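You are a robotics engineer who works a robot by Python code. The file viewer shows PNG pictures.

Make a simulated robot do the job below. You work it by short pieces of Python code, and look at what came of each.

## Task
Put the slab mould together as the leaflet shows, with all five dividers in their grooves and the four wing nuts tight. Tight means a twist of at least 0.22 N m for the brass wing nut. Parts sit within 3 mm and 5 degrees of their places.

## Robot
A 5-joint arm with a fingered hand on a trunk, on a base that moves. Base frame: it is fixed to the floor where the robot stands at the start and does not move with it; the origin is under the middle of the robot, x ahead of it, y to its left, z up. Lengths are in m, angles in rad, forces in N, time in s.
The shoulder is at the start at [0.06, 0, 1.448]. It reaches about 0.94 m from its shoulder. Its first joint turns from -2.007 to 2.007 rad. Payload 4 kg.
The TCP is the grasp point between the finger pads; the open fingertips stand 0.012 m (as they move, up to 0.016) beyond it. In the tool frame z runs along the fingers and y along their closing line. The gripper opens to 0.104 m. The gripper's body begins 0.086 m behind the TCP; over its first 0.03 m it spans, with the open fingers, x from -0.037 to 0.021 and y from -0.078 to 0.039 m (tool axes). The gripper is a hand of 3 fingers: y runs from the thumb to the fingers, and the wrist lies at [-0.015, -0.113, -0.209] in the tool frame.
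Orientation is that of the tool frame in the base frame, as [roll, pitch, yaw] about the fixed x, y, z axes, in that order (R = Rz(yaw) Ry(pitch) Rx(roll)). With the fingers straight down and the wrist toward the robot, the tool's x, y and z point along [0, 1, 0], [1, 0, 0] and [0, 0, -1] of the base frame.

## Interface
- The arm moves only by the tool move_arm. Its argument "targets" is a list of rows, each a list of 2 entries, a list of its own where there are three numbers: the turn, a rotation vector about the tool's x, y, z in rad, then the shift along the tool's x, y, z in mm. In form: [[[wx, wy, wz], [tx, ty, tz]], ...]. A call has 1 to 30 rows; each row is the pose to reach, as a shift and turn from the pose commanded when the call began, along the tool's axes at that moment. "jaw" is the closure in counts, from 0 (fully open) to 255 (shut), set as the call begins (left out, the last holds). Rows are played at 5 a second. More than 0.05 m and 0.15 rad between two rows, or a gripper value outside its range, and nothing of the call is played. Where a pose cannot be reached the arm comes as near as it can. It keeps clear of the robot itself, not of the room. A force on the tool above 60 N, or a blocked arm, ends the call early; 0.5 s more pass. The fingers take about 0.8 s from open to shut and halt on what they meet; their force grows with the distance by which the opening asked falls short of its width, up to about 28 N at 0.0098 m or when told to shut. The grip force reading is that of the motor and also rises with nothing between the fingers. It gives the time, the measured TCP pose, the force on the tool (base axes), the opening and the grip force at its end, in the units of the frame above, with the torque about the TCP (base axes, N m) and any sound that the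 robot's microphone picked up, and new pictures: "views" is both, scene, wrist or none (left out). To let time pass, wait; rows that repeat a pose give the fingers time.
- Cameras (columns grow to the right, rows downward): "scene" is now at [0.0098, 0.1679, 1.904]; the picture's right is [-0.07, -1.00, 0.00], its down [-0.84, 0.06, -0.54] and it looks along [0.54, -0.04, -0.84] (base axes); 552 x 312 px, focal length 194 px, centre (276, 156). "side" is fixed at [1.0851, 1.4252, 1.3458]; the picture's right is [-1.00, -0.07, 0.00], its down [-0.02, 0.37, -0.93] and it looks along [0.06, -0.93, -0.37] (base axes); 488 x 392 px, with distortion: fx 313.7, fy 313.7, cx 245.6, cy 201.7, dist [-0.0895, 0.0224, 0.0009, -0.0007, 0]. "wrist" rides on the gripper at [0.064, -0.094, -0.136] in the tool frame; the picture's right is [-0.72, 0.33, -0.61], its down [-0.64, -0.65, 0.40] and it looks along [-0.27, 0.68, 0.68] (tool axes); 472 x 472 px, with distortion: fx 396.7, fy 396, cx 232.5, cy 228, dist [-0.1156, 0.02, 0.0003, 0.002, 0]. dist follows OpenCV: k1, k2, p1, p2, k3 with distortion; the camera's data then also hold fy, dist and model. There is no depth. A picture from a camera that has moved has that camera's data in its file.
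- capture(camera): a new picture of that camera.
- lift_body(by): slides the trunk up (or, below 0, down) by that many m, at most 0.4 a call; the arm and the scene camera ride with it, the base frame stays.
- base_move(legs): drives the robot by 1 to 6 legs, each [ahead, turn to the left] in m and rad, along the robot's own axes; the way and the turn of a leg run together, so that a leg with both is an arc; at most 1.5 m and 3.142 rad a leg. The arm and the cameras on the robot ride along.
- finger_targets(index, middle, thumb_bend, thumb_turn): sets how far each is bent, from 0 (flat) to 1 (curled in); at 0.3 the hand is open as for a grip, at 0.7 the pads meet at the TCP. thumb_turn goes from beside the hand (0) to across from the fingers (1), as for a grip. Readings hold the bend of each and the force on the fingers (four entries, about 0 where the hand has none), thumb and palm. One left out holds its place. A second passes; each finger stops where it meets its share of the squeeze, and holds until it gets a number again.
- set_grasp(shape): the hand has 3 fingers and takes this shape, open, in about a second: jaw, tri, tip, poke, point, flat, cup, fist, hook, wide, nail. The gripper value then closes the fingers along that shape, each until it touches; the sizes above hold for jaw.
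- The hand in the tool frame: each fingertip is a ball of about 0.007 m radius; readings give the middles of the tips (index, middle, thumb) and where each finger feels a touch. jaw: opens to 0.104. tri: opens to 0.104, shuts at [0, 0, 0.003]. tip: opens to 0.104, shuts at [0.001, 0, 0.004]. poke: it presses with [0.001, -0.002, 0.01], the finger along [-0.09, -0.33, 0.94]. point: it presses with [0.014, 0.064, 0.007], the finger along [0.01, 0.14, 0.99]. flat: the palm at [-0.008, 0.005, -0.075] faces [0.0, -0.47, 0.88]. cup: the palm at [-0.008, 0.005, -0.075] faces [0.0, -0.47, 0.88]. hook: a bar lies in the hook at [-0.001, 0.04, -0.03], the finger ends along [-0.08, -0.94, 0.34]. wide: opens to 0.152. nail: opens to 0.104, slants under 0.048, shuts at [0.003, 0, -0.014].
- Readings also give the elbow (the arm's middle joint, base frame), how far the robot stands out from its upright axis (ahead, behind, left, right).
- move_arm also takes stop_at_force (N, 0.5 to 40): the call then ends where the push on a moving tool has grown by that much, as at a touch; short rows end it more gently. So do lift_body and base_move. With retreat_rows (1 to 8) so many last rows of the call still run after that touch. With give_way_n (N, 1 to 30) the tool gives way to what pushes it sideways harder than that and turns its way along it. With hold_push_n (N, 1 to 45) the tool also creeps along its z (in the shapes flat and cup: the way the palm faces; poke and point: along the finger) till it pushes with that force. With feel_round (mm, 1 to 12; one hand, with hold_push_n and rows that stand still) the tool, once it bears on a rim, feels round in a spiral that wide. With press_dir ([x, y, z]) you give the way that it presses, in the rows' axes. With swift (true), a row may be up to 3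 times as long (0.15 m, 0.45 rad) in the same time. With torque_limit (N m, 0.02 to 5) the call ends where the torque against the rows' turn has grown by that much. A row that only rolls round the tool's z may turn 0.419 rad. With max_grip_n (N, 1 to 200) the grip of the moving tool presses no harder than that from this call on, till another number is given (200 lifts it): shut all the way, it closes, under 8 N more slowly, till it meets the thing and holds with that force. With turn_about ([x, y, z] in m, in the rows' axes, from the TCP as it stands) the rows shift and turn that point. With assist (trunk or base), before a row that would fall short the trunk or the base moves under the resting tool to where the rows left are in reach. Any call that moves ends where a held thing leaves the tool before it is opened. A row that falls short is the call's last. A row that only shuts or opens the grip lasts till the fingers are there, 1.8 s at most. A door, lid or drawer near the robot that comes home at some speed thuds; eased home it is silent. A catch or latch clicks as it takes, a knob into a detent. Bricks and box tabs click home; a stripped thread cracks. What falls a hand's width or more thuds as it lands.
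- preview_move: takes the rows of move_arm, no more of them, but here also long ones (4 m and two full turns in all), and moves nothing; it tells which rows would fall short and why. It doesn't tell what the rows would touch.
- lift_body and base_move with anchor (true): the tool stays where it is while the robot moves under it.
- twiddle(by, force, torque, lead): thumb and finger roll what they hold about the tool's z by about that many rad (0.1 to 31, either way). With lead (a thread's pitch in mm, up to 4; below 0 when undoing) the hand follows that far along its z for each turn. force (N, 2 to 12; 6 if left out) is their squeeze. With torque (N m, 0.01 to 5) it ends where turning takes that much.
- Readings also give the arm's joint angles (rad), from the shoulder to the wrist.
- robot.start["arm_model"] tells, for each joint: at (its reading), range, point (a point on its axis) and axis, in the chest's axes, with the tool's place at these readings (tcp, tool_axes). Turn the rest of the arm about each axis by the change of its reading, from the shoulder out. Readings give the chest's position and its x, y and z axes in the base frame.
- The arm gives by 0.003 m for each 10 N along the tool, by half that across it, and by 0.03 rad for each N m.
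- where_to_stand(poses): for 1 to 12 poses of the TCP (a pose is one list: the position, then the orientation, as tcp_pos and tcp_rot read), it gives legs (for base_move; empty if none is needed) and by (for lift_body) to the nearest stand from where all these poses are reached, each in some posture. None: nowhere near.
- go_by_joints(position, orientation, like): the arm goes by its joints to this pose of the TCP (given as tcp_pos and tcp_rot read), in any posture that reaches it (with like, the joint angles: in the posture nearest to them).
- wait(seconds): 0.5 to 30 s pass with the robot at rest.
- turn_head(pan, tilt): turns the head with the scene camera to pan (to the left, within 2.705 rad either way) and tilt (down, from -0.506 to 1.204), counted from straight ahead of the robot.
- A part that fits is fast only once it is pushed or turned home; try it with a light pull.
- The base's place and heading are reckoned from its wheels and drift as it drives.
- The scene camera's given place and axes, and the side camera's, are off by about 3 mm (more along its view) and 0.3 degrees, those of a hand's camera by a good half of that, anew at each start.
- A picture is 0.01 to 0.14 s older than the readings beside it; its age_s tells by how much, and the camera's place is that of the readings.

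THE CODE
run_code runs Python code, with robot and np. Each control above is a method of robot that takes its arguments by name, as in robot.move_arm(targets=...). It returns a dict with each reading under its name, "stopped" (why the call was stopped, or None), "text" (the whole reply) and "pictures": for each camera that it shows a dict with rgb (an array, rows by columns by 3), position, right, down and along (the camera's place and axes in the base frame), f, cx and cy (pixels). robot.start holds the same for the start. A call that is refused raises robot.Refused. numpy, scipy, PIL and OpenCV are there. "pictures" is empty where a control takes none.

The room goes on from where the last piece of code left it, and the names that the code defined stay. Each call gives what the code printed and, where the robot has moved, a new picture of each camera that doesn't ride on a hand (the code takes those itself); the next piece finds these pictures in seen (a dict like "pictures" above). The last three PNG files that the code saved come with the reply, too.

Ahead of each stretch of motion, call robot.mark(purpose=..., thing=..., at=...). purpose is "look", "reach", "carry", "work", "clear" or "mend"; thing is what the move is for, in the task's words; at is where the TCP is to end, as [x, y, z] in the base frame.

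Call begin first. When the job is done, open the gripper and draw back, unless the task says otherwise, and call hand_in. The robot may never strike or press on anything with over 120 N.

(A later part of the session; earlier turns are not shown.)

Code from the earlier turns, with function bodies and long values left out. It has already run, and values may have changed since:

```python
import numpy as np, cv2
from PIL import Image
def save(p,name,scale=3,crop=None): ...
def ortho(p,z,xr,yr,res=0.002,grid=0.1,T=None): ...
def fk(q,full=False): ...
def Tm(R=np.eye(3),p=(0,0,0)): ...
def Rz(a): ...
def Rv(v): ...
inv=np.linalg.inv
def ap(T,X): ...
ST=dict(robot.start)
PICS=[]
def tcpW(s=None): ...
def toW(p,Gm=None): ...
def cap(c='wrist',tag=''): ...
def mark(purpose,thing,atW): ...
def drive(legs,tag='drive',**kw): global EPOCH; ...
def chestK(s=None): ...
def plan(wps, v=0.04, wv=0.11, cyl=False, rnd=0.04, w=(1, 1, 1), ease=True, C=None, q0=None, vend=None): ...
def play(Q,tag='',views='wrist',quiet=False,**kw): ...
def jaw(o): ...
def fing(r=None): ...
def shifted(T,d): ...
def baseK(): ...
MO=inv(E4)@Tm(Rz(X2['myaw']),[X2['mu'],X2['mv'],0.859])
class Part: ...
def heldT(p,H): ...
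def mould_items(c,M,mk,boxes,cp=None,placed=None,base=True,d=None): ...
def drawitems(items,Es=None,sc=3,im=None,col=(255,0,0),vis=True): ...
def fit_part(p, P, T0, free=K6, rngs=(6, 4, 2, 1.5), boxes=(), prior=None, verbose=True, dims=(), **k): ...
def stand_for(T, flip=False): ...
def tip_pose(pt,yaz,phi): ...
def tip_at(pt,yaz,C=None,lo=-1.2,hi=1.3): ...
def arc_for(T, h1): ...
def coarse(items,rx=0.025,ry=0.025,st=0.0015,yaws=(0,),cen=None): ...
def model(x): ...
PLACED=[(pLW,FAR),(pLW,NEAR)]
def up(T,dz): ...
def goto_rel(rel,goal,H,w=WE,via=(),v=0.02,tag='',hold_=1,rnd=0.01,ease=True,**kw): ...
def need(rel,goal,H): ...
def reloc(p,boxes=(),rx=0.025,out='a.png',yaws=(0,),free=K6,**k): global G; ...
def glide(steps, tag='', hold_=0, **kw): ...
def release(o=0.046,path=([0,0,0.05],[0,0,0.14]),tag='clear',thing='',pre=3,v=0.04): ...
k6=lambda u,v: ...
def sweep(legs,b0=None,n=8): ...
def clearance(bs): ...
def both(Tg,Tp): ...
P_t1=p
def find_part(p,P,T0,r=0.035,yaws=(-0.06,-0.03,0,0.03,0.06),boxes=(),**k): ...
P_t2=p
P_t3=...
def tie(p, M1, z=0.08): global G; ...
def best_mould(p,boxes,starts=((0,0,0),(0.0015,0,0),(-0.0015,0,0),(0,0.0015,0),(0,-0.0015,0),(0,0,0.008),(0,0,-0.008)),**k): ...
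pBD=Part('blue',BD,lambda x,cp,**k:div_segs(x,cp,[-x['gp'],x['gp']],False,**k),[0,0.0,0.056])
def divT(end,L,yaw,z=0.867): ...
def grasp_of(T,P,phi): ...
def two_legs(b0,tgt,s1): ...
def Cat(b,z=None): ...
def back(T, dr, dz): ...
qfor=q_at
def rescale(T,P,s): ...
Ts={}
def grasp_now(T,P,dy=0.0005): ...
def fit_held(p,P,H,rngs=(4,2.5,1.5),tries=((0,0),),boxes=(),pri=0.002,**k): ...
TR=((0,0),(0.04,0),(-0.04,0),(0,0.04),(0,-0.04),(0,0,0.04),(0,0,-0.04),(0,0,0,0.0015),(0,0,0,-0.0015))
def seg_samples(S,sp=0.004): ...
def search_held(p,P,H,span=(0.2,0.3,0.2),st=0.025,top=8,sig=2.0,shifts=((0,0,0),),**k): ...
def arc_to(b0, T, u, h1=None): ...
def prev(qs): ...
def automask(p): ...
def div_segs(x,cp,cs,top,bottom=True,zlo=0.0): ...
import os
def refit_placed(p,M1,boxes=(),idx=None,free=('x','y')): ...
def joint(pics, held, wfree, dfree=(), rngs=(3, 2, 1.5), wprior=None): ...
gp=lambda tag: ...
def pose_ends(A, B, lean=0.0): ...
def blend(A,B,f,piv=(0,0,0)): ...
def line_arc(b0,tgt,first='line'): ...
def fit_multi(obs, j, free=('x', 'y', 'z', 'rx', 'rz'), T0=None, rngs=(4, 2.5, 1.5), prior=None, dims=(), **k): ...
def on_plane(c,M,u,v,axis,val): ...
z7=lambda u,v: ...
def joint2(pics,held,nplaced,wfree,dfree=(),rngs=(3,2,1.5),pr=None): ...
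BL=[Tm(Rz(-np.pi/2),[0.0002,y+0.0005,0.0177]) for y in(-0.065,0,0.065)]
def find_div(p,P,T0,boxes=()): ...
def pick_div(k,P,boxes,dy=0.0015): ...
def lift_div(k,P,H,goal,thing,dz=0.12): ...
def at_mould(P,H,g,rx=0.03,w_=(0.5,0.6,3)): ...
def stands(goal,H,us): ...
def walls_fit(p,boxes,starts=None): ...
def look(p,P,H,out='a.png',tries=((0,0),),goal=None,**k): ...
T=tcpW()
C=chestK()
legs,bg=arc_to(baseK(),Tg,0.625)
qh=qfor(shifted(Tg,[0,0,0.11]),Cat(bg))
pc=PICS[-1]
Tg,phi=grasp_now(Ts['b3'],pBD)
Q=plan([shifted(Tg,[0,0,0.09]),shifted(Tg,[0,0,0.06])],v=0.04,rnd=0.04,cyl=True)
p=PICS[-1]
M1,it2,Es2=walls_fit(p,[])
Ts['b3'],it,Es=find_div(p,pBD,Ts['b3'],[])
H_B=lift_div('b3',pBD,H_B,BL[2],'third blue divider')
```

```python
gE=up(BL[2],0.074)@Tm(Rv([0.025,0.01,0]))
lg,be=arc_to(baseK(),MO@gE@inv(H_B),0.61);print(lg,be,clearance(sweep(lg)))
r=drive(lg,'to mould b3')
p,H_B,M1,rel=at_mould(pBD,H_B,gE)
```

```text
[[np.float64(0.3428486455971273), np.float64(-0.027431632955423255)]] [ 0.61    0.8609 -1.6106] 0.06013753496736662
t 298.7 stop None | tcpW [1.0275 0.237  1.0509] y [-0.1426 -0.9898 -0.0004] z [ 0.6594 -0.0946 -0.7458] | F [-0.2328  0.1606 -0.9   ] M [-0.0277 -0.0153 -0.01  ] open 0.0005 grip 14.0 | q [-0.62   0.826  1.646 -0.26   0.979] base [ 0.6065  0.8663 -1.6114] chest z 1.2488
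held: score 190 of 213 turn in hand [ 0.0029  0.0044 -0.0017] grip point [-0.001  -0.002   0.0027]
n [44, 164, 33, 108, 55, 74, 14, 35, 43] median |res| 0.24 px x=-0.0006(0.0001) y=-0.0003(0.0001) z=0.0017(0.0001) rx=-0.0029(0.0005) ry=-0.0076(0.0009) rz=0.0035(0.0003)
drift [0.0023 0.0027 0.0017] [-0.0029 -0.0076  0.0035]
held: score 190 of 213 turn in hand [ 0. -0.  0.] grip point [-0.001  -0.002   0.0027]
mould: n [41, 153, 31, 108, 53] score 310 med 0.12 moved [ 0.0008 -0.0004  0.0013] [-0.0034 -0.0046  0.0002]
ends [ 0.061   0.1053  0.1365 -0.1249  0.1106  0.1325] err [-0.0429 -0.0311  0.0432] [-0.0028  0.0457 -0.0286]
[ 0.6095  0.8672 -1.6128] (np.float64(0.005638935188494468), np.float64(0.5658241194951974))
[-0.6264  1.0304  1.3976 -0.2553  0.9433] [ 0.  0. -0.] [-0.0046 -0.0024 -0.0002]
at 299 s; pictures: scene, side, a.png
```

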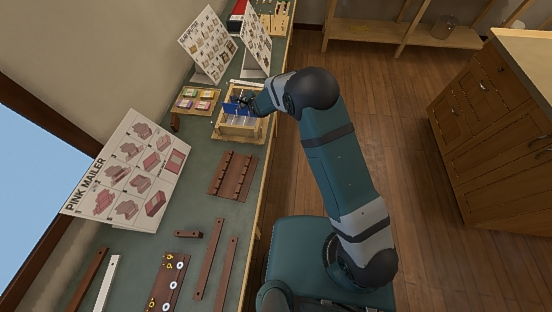

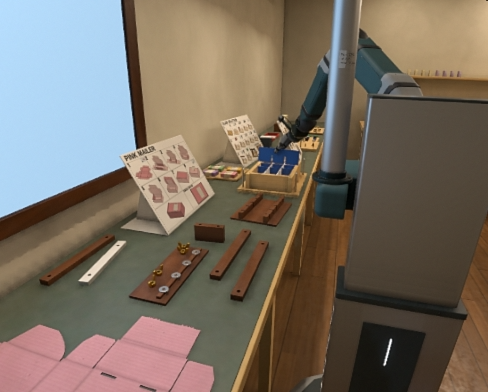

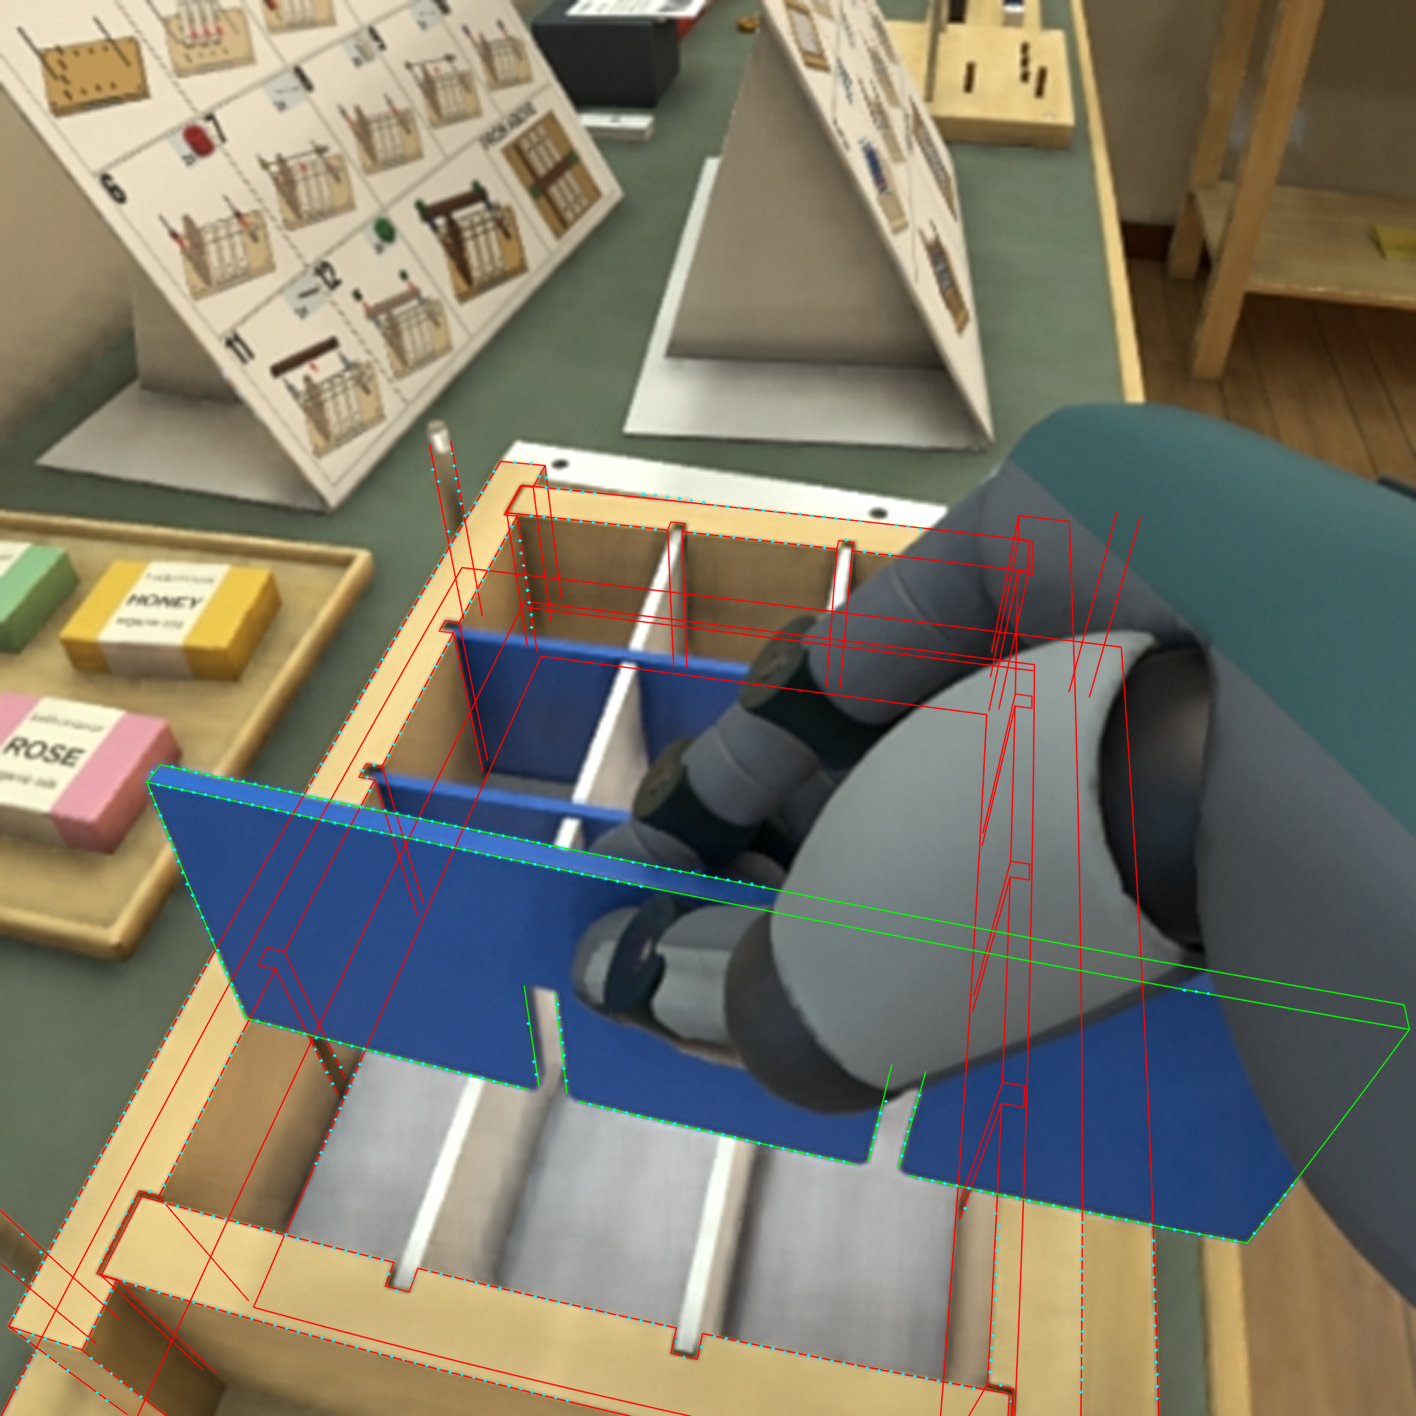

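```python
g=pose_ends([0.0932,0.0654,0.0950],[-0.0927,0.0656,0.0900])
r=goto_rel(rel,g,H_B,w=(0.5,0.6,3),via=[up(g,0.018)],v=0.02,rnd=0.015,tag='b3 over')
p=PICS[-1]
H_B,M1,rel=look(p,pBD,H_B,goal=g,pri=0.004,tries=TR)
o_=refit_placed(p,M1,[pBD.box(heldT(p,H_B),0.001)],idx=(0,1))
```

```text
left over [0.0003 0.0001 0.    ]
t 300.2 stop None | tcpW [1.0573 0.1939 1.0089] y [-0.1206 -0.9913  0.0536] z [ 0.6655 -0.1208 -0.7365] | F [ 0.1692 -0.376  -0.2   ] M [ 0.0134 -0.0179 -0.02  ] open 0.0006 grip 14.3 | q [-0.625  1.028  1.405 -0.272  0.946] base [ 0.6069  0.8652 -1.6151] chest z 1.2488
   >> ['touch: [[0.0043, -0.0001, 0.0046], [-0.0108, 0.0015, 0.0035], [0.0002, -0.0043, 0.0035]]', "joints allow a turn about the tool's z of: [0.0, 0.0]"]
held: score 173 of 200 turn in hand [ 0.0032  0.0071 -0.0062] grip point [-0.0015 -0.002   0.0024]
mould: n [46, 164, 48, 11, 50] score 270 med 0.12 moved [-0.0012 -0.0006  0.0015] [-0.0028 -0.0037 -0.0009]
ends [ 0.0931  0.0652  0.0944 -0.0928  0.0666  0.0886] err [-0.0004 -0.0002 -0.001 ] [ 0.0043  0.0082 -0.0065]
0 lw [0.0995 0.0008 0.0117] [-0.  0. -0.] was [0.0981 0.0004] 156 177
1 lw [-0.0964  0.0012  0.0117] [ 0. -0. -0.] was [-0.0978  0.0005] 44 46
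at 300 s; pictures: scene, side, a.png
```

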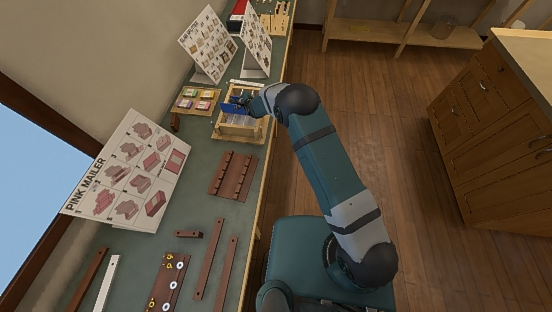

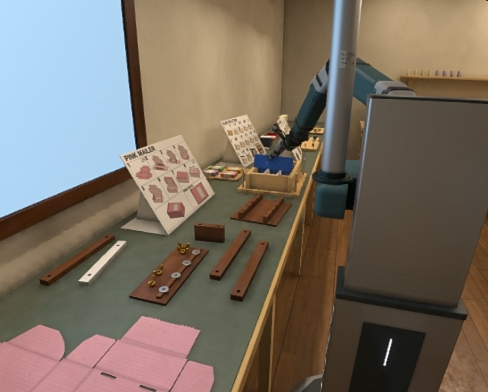

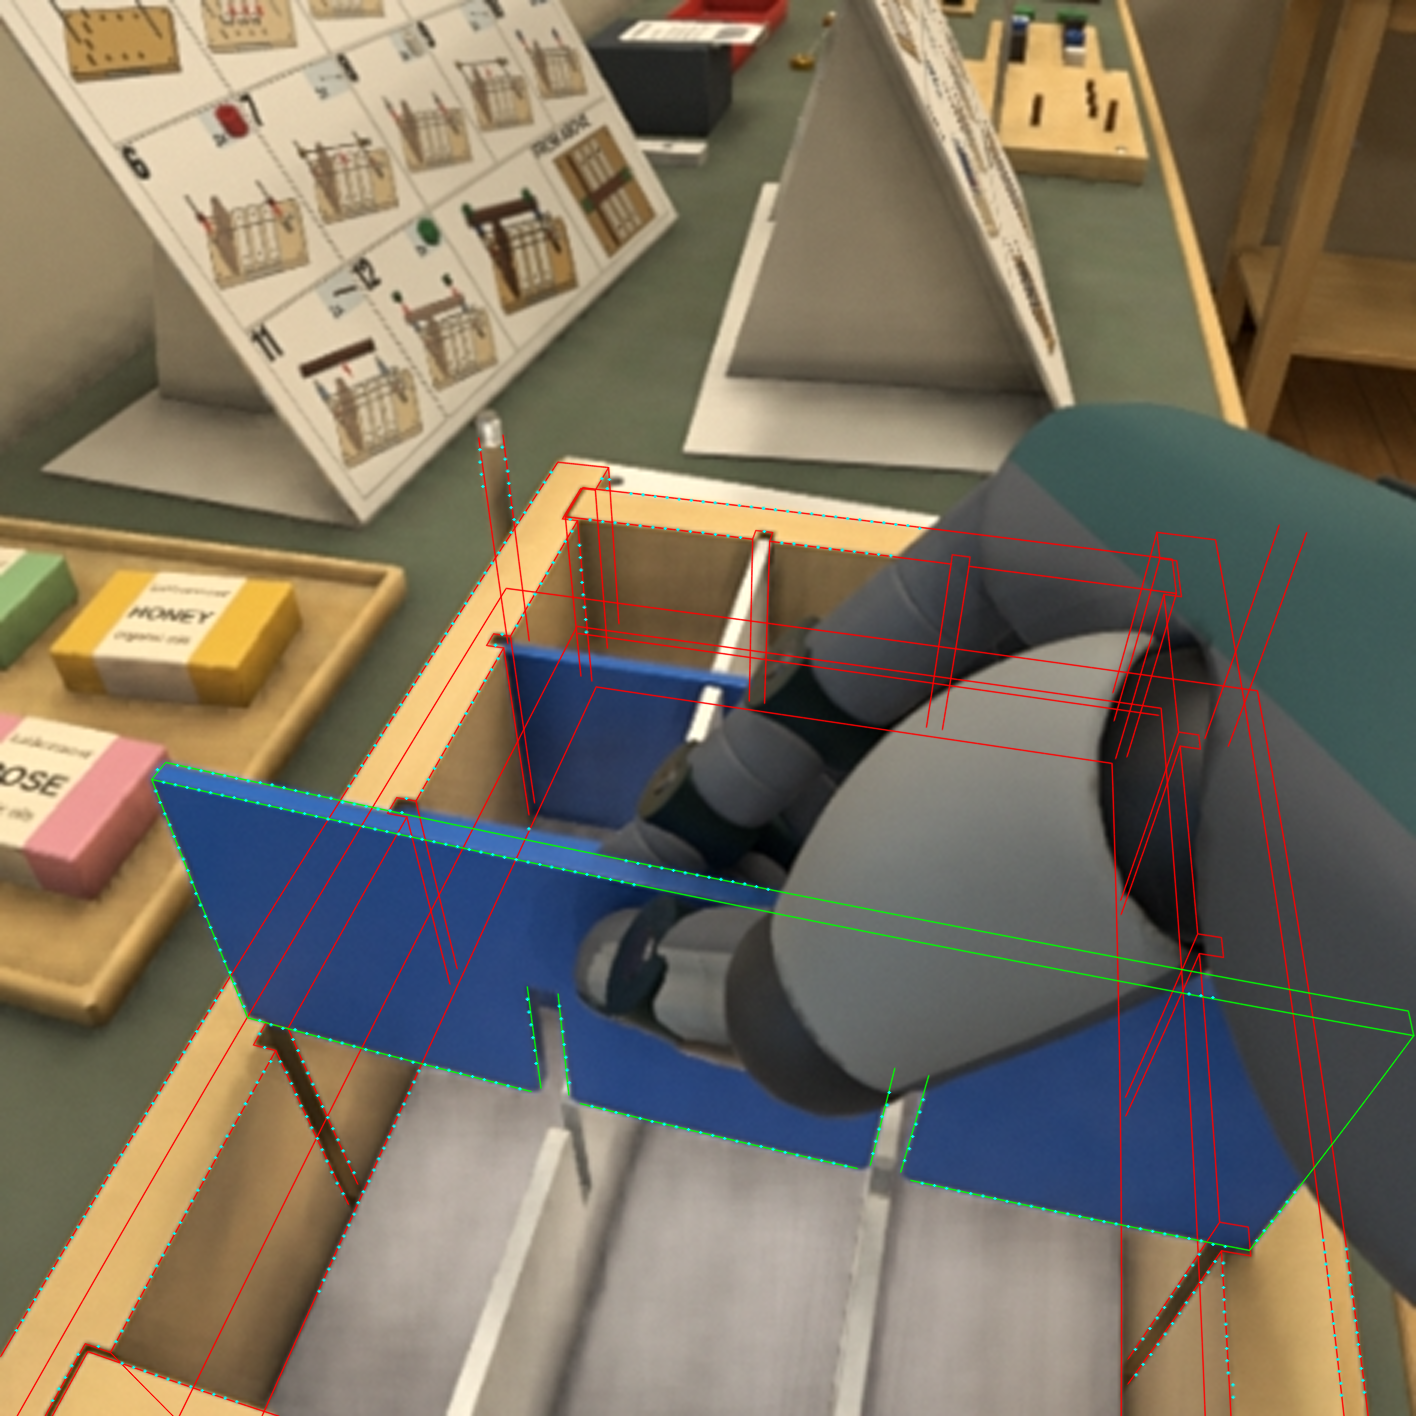

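```python
r=glide([([0,-0.0009,-0.001],1),([0,-0.0009,-0.005],3),([0,-0.0004,-0.006],1)],tag='b3 near in',stop_at_force=2,hold_=1)
p=PICS[-1]
H_B,M1,rel=look(p,pBD,H_B,goal=BL[2],pri=0.004,tries=TR)
im=np.array(Image.open('a.png'));Image.fromarray(np.hstack([cv2.resize(im[900:1200,150:450],None,fx=2.3,fy=2.3),cv2.resize(im[1116:1416,1066:1366],None,fx=2.3,fy=2.3)])).save('a.png')
```

```text
t 301.7 stop None | tcpW [1.0589 0.1927 1.0035] y [-0.1198 -0.9914  0.0536] z [ 0.6656 -0.1202 -0.7365] | F [ 0.5999  0.6165 -0.9   ] M [0.0439 0.0384 0.01  ] open 0.0006 grip 14.9 | q [-0.625  1.04   1.396 -0.278  0.946] base [ 0.6077  0.865  -1.6143] chest z 1.2488
   >> ['touch: [[0.0041, -0.0004, 0.0041], [-0.0103, 0.0007, 0.0038], [-0.0002, -0.004, 0.0035]]', "joints allow a turn about the tool's z of: [0.0, 0.0]"]
held: score 188 of 213 turn in hand [-0.0005  0.0001 -0.0001] grip point [-0.0015 -0.002   0.0024]
mould: n [43, 169, 45, 12, 52] score 263 med 0.12 moved [ 0.001  -0.001   0.0008] [-0.0026 -0.0034  0.0003]
ends [ 0.0933  0.0646  0.0895 -0.0926  0.066   0.0836] err [0.0002 0.0002 0.0688] [ 0.0318  0.0077 -0.0078]
at 302 s; pictures: scene, side, a.png
```

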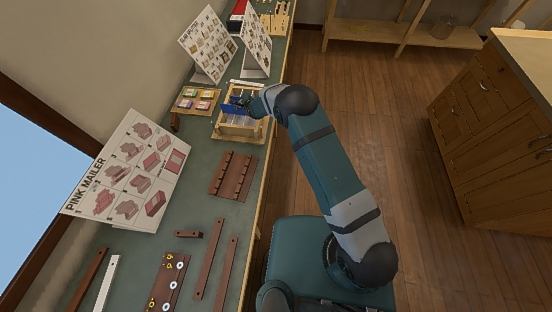

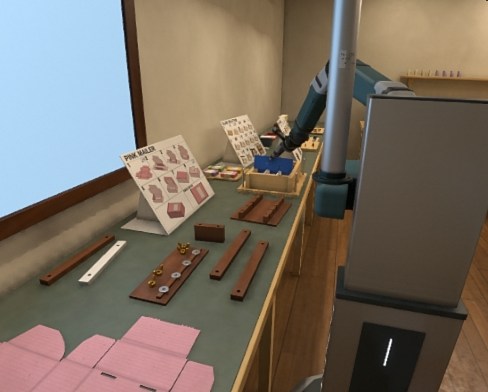

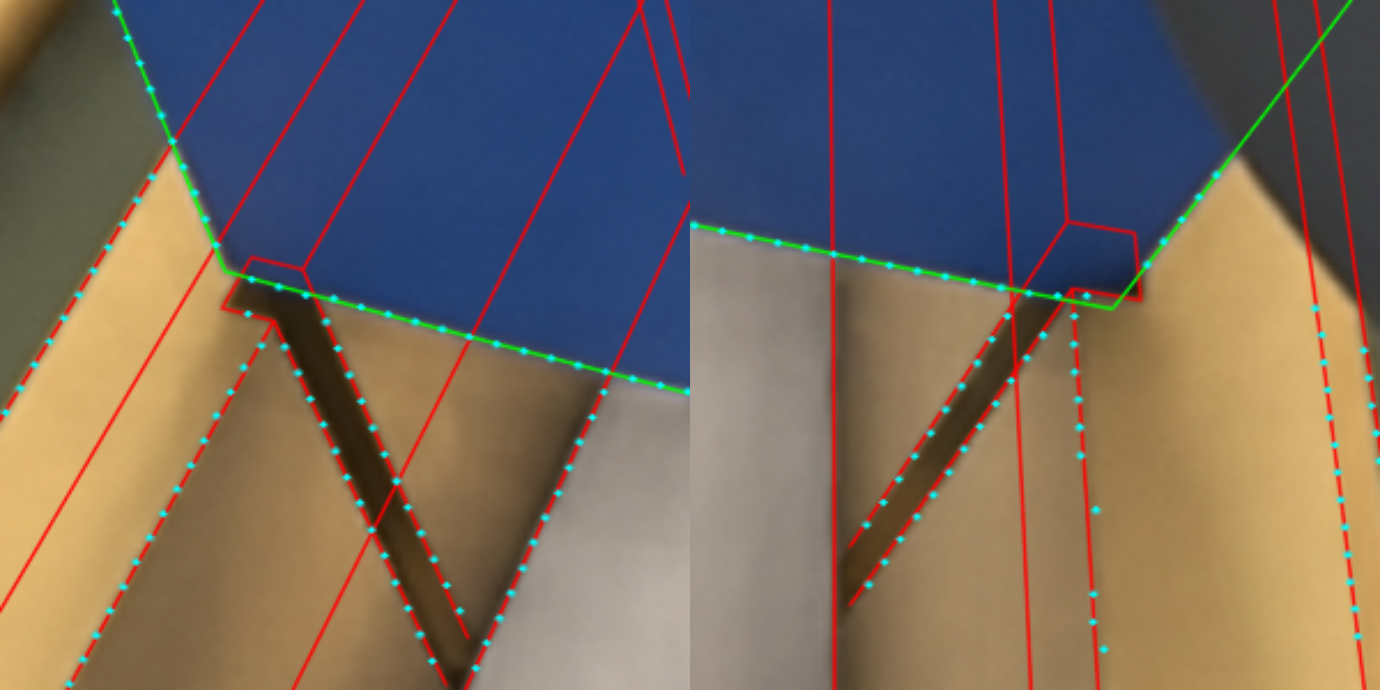

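```python
r=glide([([-0.0002,0.0006,-0.0015],1),([-0.0002,0.0006,-0.014],7)],tag='b3 enter',stop_at_force=2)
p=PICS[-1]
H_B,M1,rel=look(p,pBD,H_B,goal=BL[2],pri=0.004,tries=TR,out=None)
e_=ap(rel,[[0,.093,0],[0,-.093,0]])
if e_[:,2].max()<0.081 and not r['stopped']:
    dz=-(e_[:,2].mean()-0.0177)
    r=glide([([0.0006,0,-0.022],5),([0.0010,0.0002,-0.032],4),([0.0016,0.0003,dz+0.007],5),([0.0018,0.0003,dz-0.004],5)],tag='b3 seat',stop_at_force=4)
    p=PICS[-1];Th=heldT(p,H_B);M1,it2,Es2=walls_fit(p,[pBD.box(Th,0.002)]);rel=inv(M1)@Th;print(ap(rel,[[0,0.093,0],[0,-0.093,0],pBD.piv]))
save(p,'a.png',3)
```

```text
t 303.6 stop None | tcpW [1.0586 0.1944 0.9892] y [-0.1217 -0.9912  0.0522] z [ 0.664  -0.1204 -0.738 ] | F [-0.3485  0.242  -0.2   ] M [-0.0116  0.0081  0.01  ] open 0.0 grip 14.7 | q [-0.625  1.07   1.388 -0.295  0.946] base [ 0.6072  0.866  -1.6146] chest z 1.2488
   >> ['touch: [[0.0039, -0.0004, 0.0048], [-0.0106, 0.0002, 0.0029], [-0.0003, -0.0037, 0.0025]]', "joints allow a turn about the tool's z of: [0.0, 0.0]"]
held: score 191 of 207 turn in hand [ 0.0013 -0.0083  0.0016] grip point [-0.0016 -0.0023  0.0023]
mould: n [36, 187, 32, 23, 52] score 291 med 0.10 moved [-0.0005  0.0009  0.0011] [ 0.0007 -0.0005  0.0012]
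ends [ 0.0932  0.0647  0.0758 -0.0927  0.0661  0.0694] err [0.0001 0.0001 0.0549] [ 0.0344 -0.0022 -0.0076]
t 308.1 stop stopped in row 19: the force on the tool changed by as much as was asked; the commanded pose now lies on the row's line, as far along as the tool got | tcpW [1.0604 0.1938 0.9351] y [-0.1231 -0.9909  0.0537] z [ 0.6637 -0.1224 -0.7379] | F [-1.3149 -0.0324  1.1   ] M [-0.025  0.026  0.01 ] open 0.0 grip 14.0 | q [-0.627  1.201  1.307 -0.347  0.946] base [ 0.6085  0.8656 -1.6158] chest z 1.2487
   >> ['touch: [[0.0046, 0.0001, 0.0041], [-0.0112, 0.0002, 0.0033], [-0.0004, -0.0036, 0.0028]]', "joints allow a turn about the tool's z of: [0.0, 0.0]", "stopped in row 19: the force on the tool changed by as much as was asked; the commanded pose now lies on the row's line, as far along as the tool got"]
mould: n [44, 150, 25, 89, 104] score 347 med 0.09 moved [ 0.0001 -0.0006  0.0019] [-0.0048 -0.0013 -0.0042]
[[ 0.0942  0.0657  0.0209]
 [-0.0917  0.0664  0.0144]
 [ 0.0094  0.0659  0.0715]]
at 308 s; pictures: scene, side, a.png
```

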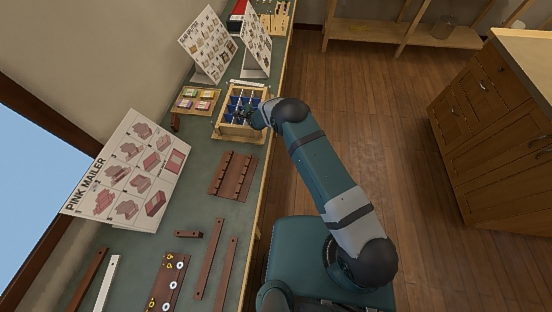

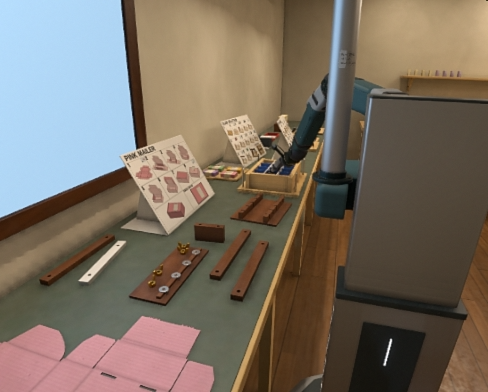

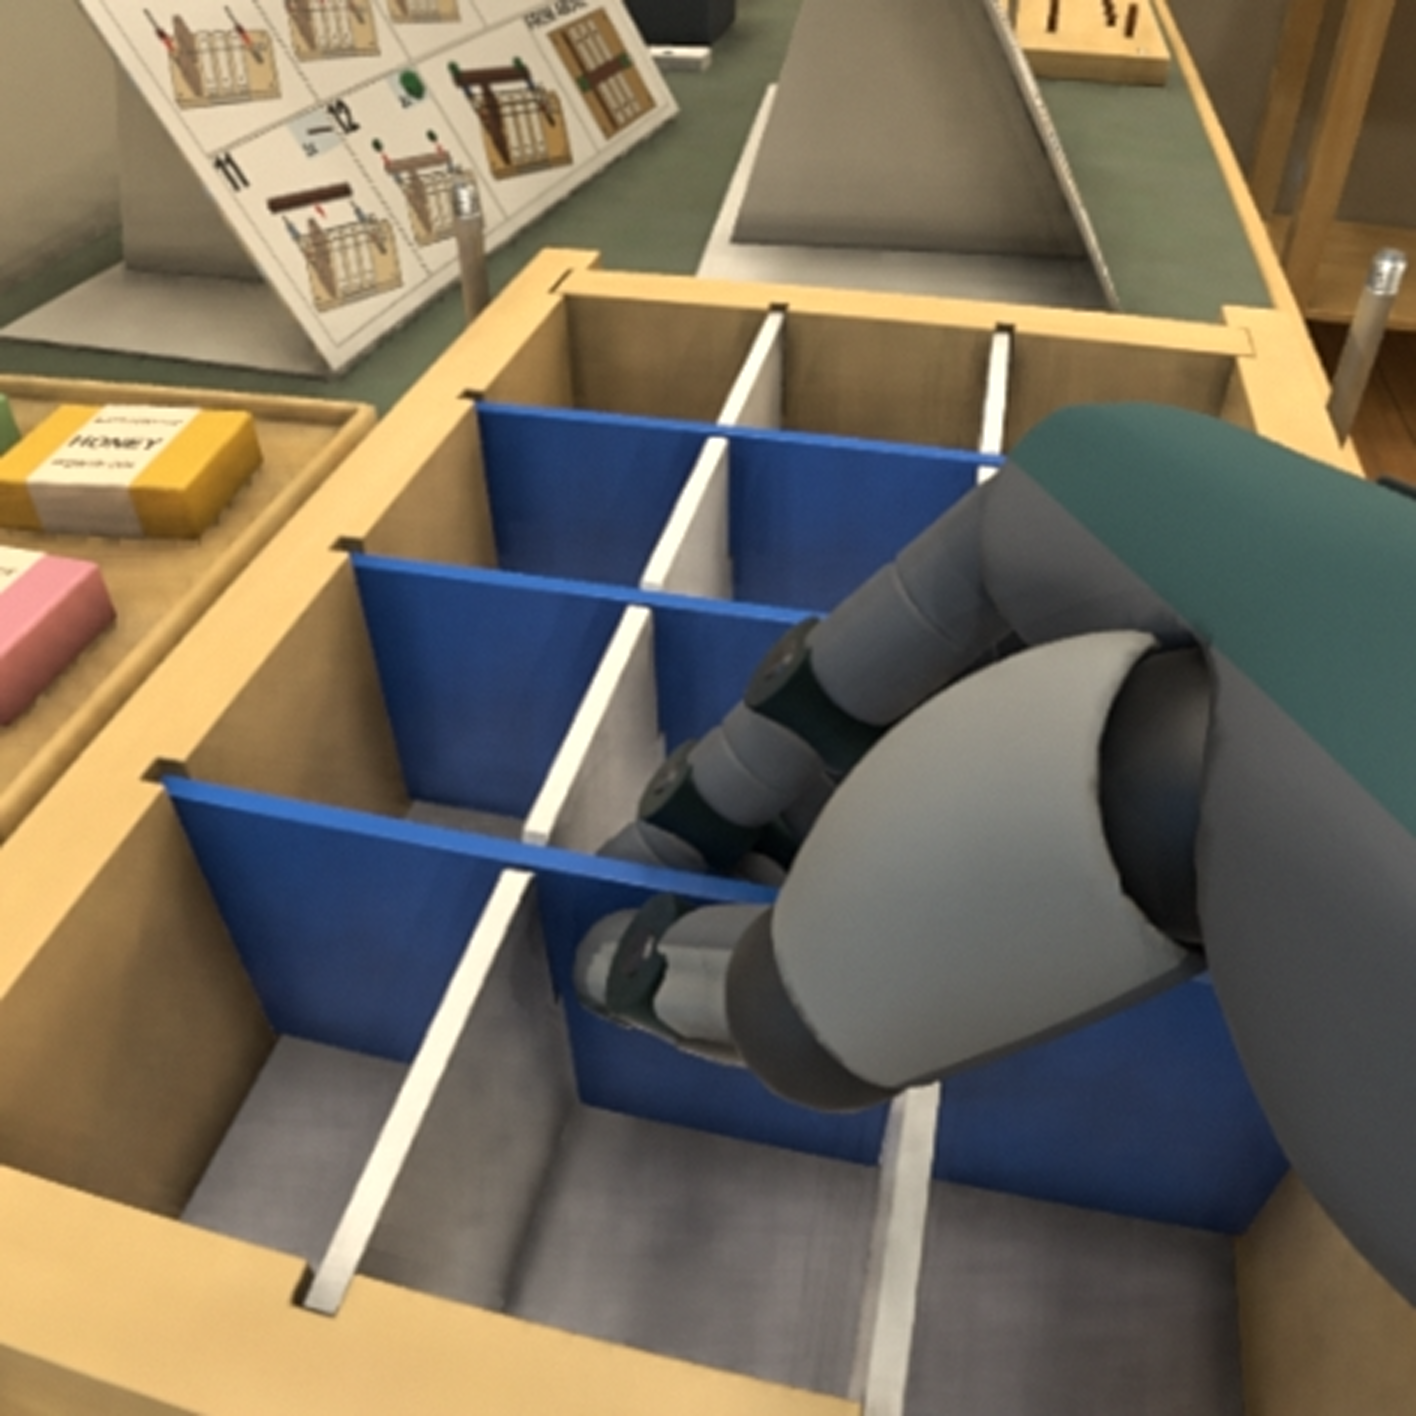

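```python
BL[2]=Tm(Rz(-np.pi/2-0.003),[0.0003,0.0656,0.0177]);PLACED.append((pBD,BL[2]))
print(P_t1['cam'],P_t2['cam'],P_t3['cam'],P_t1['rgb'].shape)
save(P_t1,'a.png',3);save(P_t3,'b.png',3)
ps=toW(cap('scene','bars'));Image.fromarray(ortho(ps,0.872,(0.85,1.3),(0.6,1.15),res=0.0005,grid=0.05)).save('c.png')
```

```text
wrist wrist wrist (472, 472, 3)
at 308 s; pictures: a.png, b.png, c.png
```

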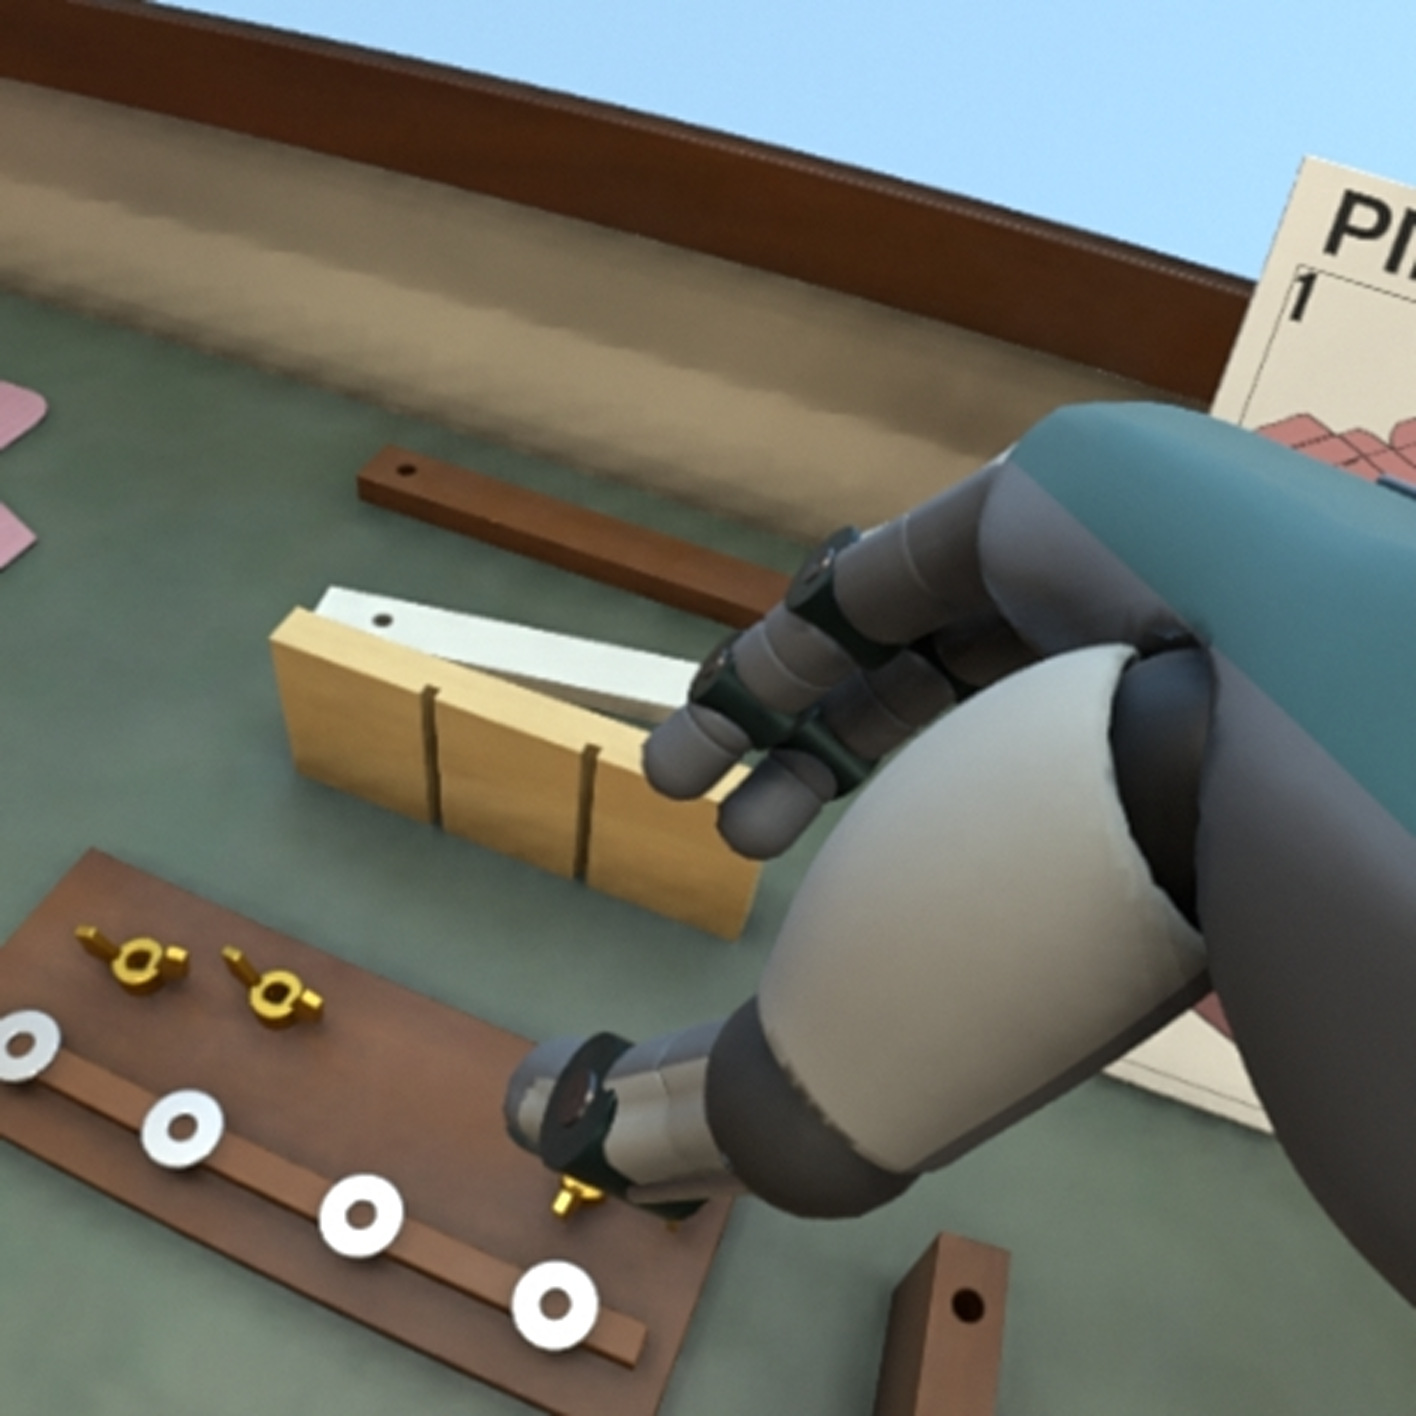

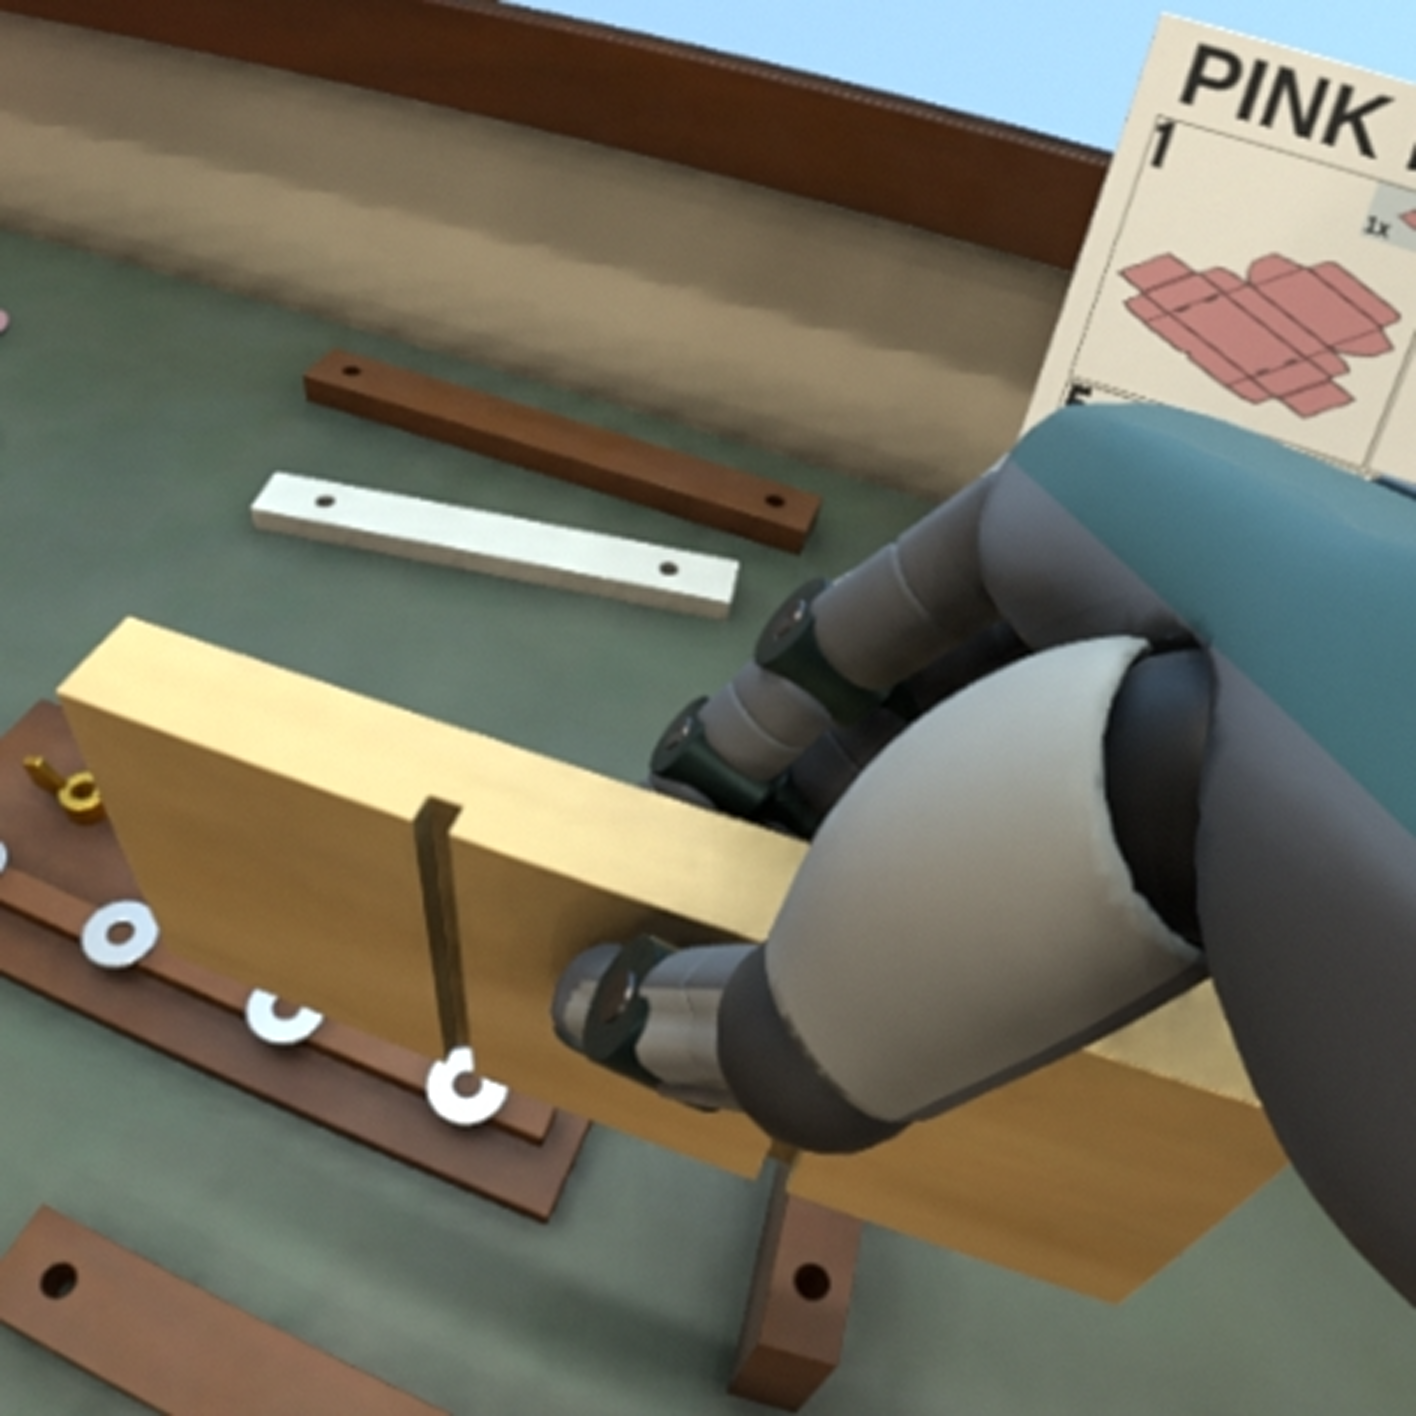

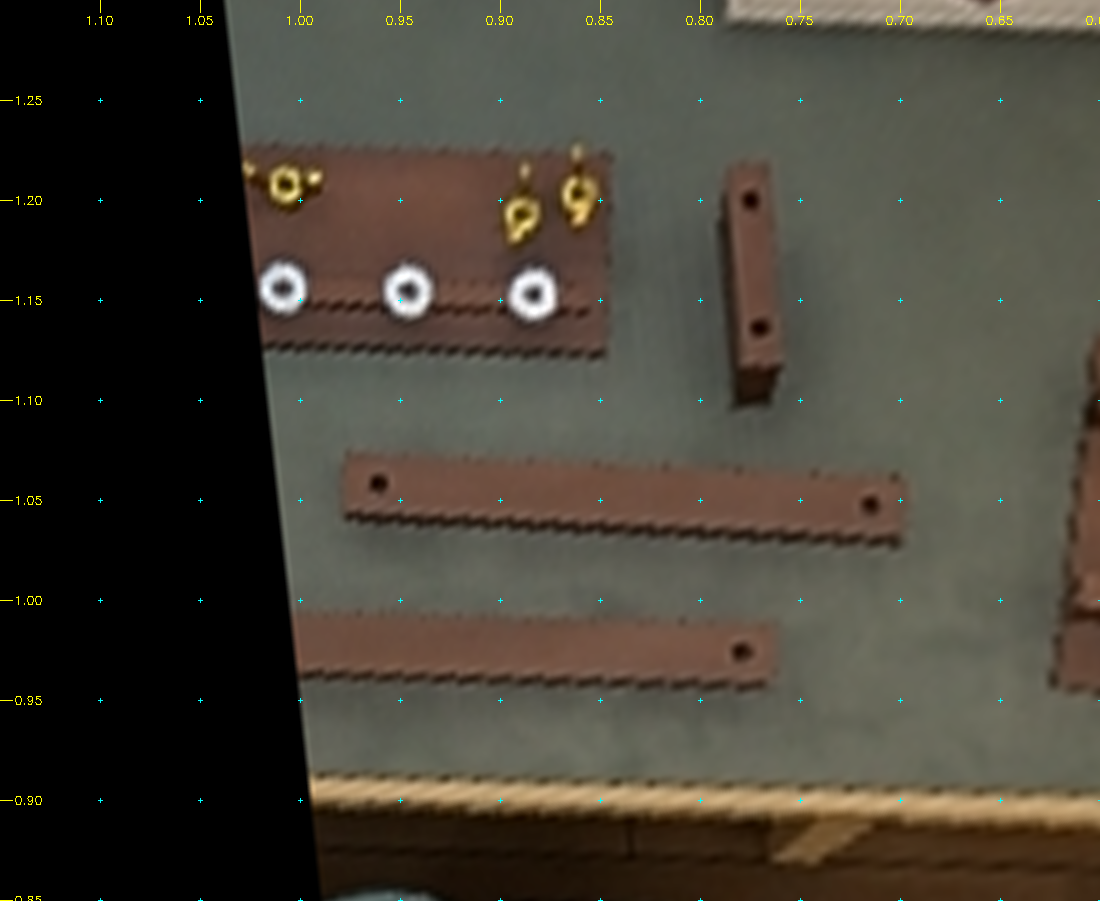

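```python
import inspect
ps=cap('scene','now');pd=cap('side','now');pw=cap('wrist','now')
save(ps,'a.png',2.6);save(pd,'b.png',3)
print([(i,p['tag'],p['cam']) for i,p in enumerate(PICS)][:80])
ims=[gp(t)['rgb'] for t in ['tray pass','b1 approach','b3 lift']]
save(np.hstack(ims),'c.png',1)
```

```text
[(0, 'start', 'scene'), (1, 'start', 'wrist'), (2, 'start', 'side'), (3, 'drive', 'scene'), (4, 'head', 'scene'), (5, 'leaflet1', 'wrist'), (6, 'leaflet2', 'wrist'), (7, '', 'wrist'), (8, '', 'scene'), (9, '', 'side'), (10, 'lw1 pre', 'wrist'), (11, 'lw1 down', 'wrist'), (12, 'lw1 grip', 'wrist'), (13, '', 'wrist'), (14, 'lw1 lift', 'wrist'), (15, '', 'wrist'), (16, 'to mould', 'scene'), (17, '', 'wrist'), (18, 'lw1 over', 'wrist'), (19, '', 'wrist'), (20, '', 'wrist'), (21, '', 'wrist'), (22, 'lw1 low', 'wrist'), (23, '', 'wrist'), (24, 'lw1 in', 'wrist'), (25, 'lw1 seat', 'wrist'), (26, '', 'scene'), (27, '', 'side'), (28, 'lw1 seat2', 'wrist'), (29, 'lw1 open', 'wrist'), (30, 'lw1 clear', 'wrist'), (31, '', 'scene'), (32, 'to lw2', 'scene'), (33, '', 'wrist'), (34, 'lw2 pre', 'wrist'), (35, 'lw2 down', 'wrist'), (36, '', 'wrist'), (37, 'lw2 lift', 'wrist'), (38, 'lw2 flip', 'wrist'), (39, 'to near', 'scene'), (40, '', 'wrist'), (41, 'lw2 over', 'wrist'), (42, 'lw2 low', 'wrist'), (43, 'lw2 seat', 'wrist'), (44, 'lw2 clear', 'wrist'), (45, 'to ew1', 'scene'), (46, 'rack view', 'wrist'), (47, 'ew1 pre', 'wrist'), (48, 'ew1 down', 'wrist'), (49, 'ew1 lift', 'wrist'), (50, 'ew1 over', 'wrist'), (51, 'ew1 shift', 'scene'), (52, '', 'wrist'), (53, 'ew1 shift', 'scene'), (54, '', 'wrist'), (55, 'ew1 over', 'wrist'), (56, 'ew1 enter', 'wrist'), (57, 'ew1 home', 'wrist'), (58, 'clear', 'wrist'), (59, '', 'scene'), (60, '', 'side'), (61, 'to ew2', 'scene'), (62, 'head', 'scene'),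 (63, '', 'wrist'), (64, 'ew2 pre', 'wrist'), (65, 'ew2 lift', 'wrist'), (66, 'ew2 swing', 'wrist'), (67, 'ew2 down', 'wrist'), (68, 'ew2 fine', 'wrist'), (69, 'ew2 enter', 'wrist'), (70, 'ew2 seat', 'wrist'), (71, 'clear ew2', 'wrist'), (72, 'to rack', 'wrist'), (73, 'to rack stand', 'scene'), (74, 'rack hover', 'wrist'), (75, 'w2 approach', 'wrist'), (76, 'w2 gripped', 'wrist'), (77, 'w2 lift', 'wrist'), (78, 'to mould w2', 'scene'), (79, 'w2 at mould', 'wrist')]
at 308 s; pictures: a.png, b.png, c.png
```

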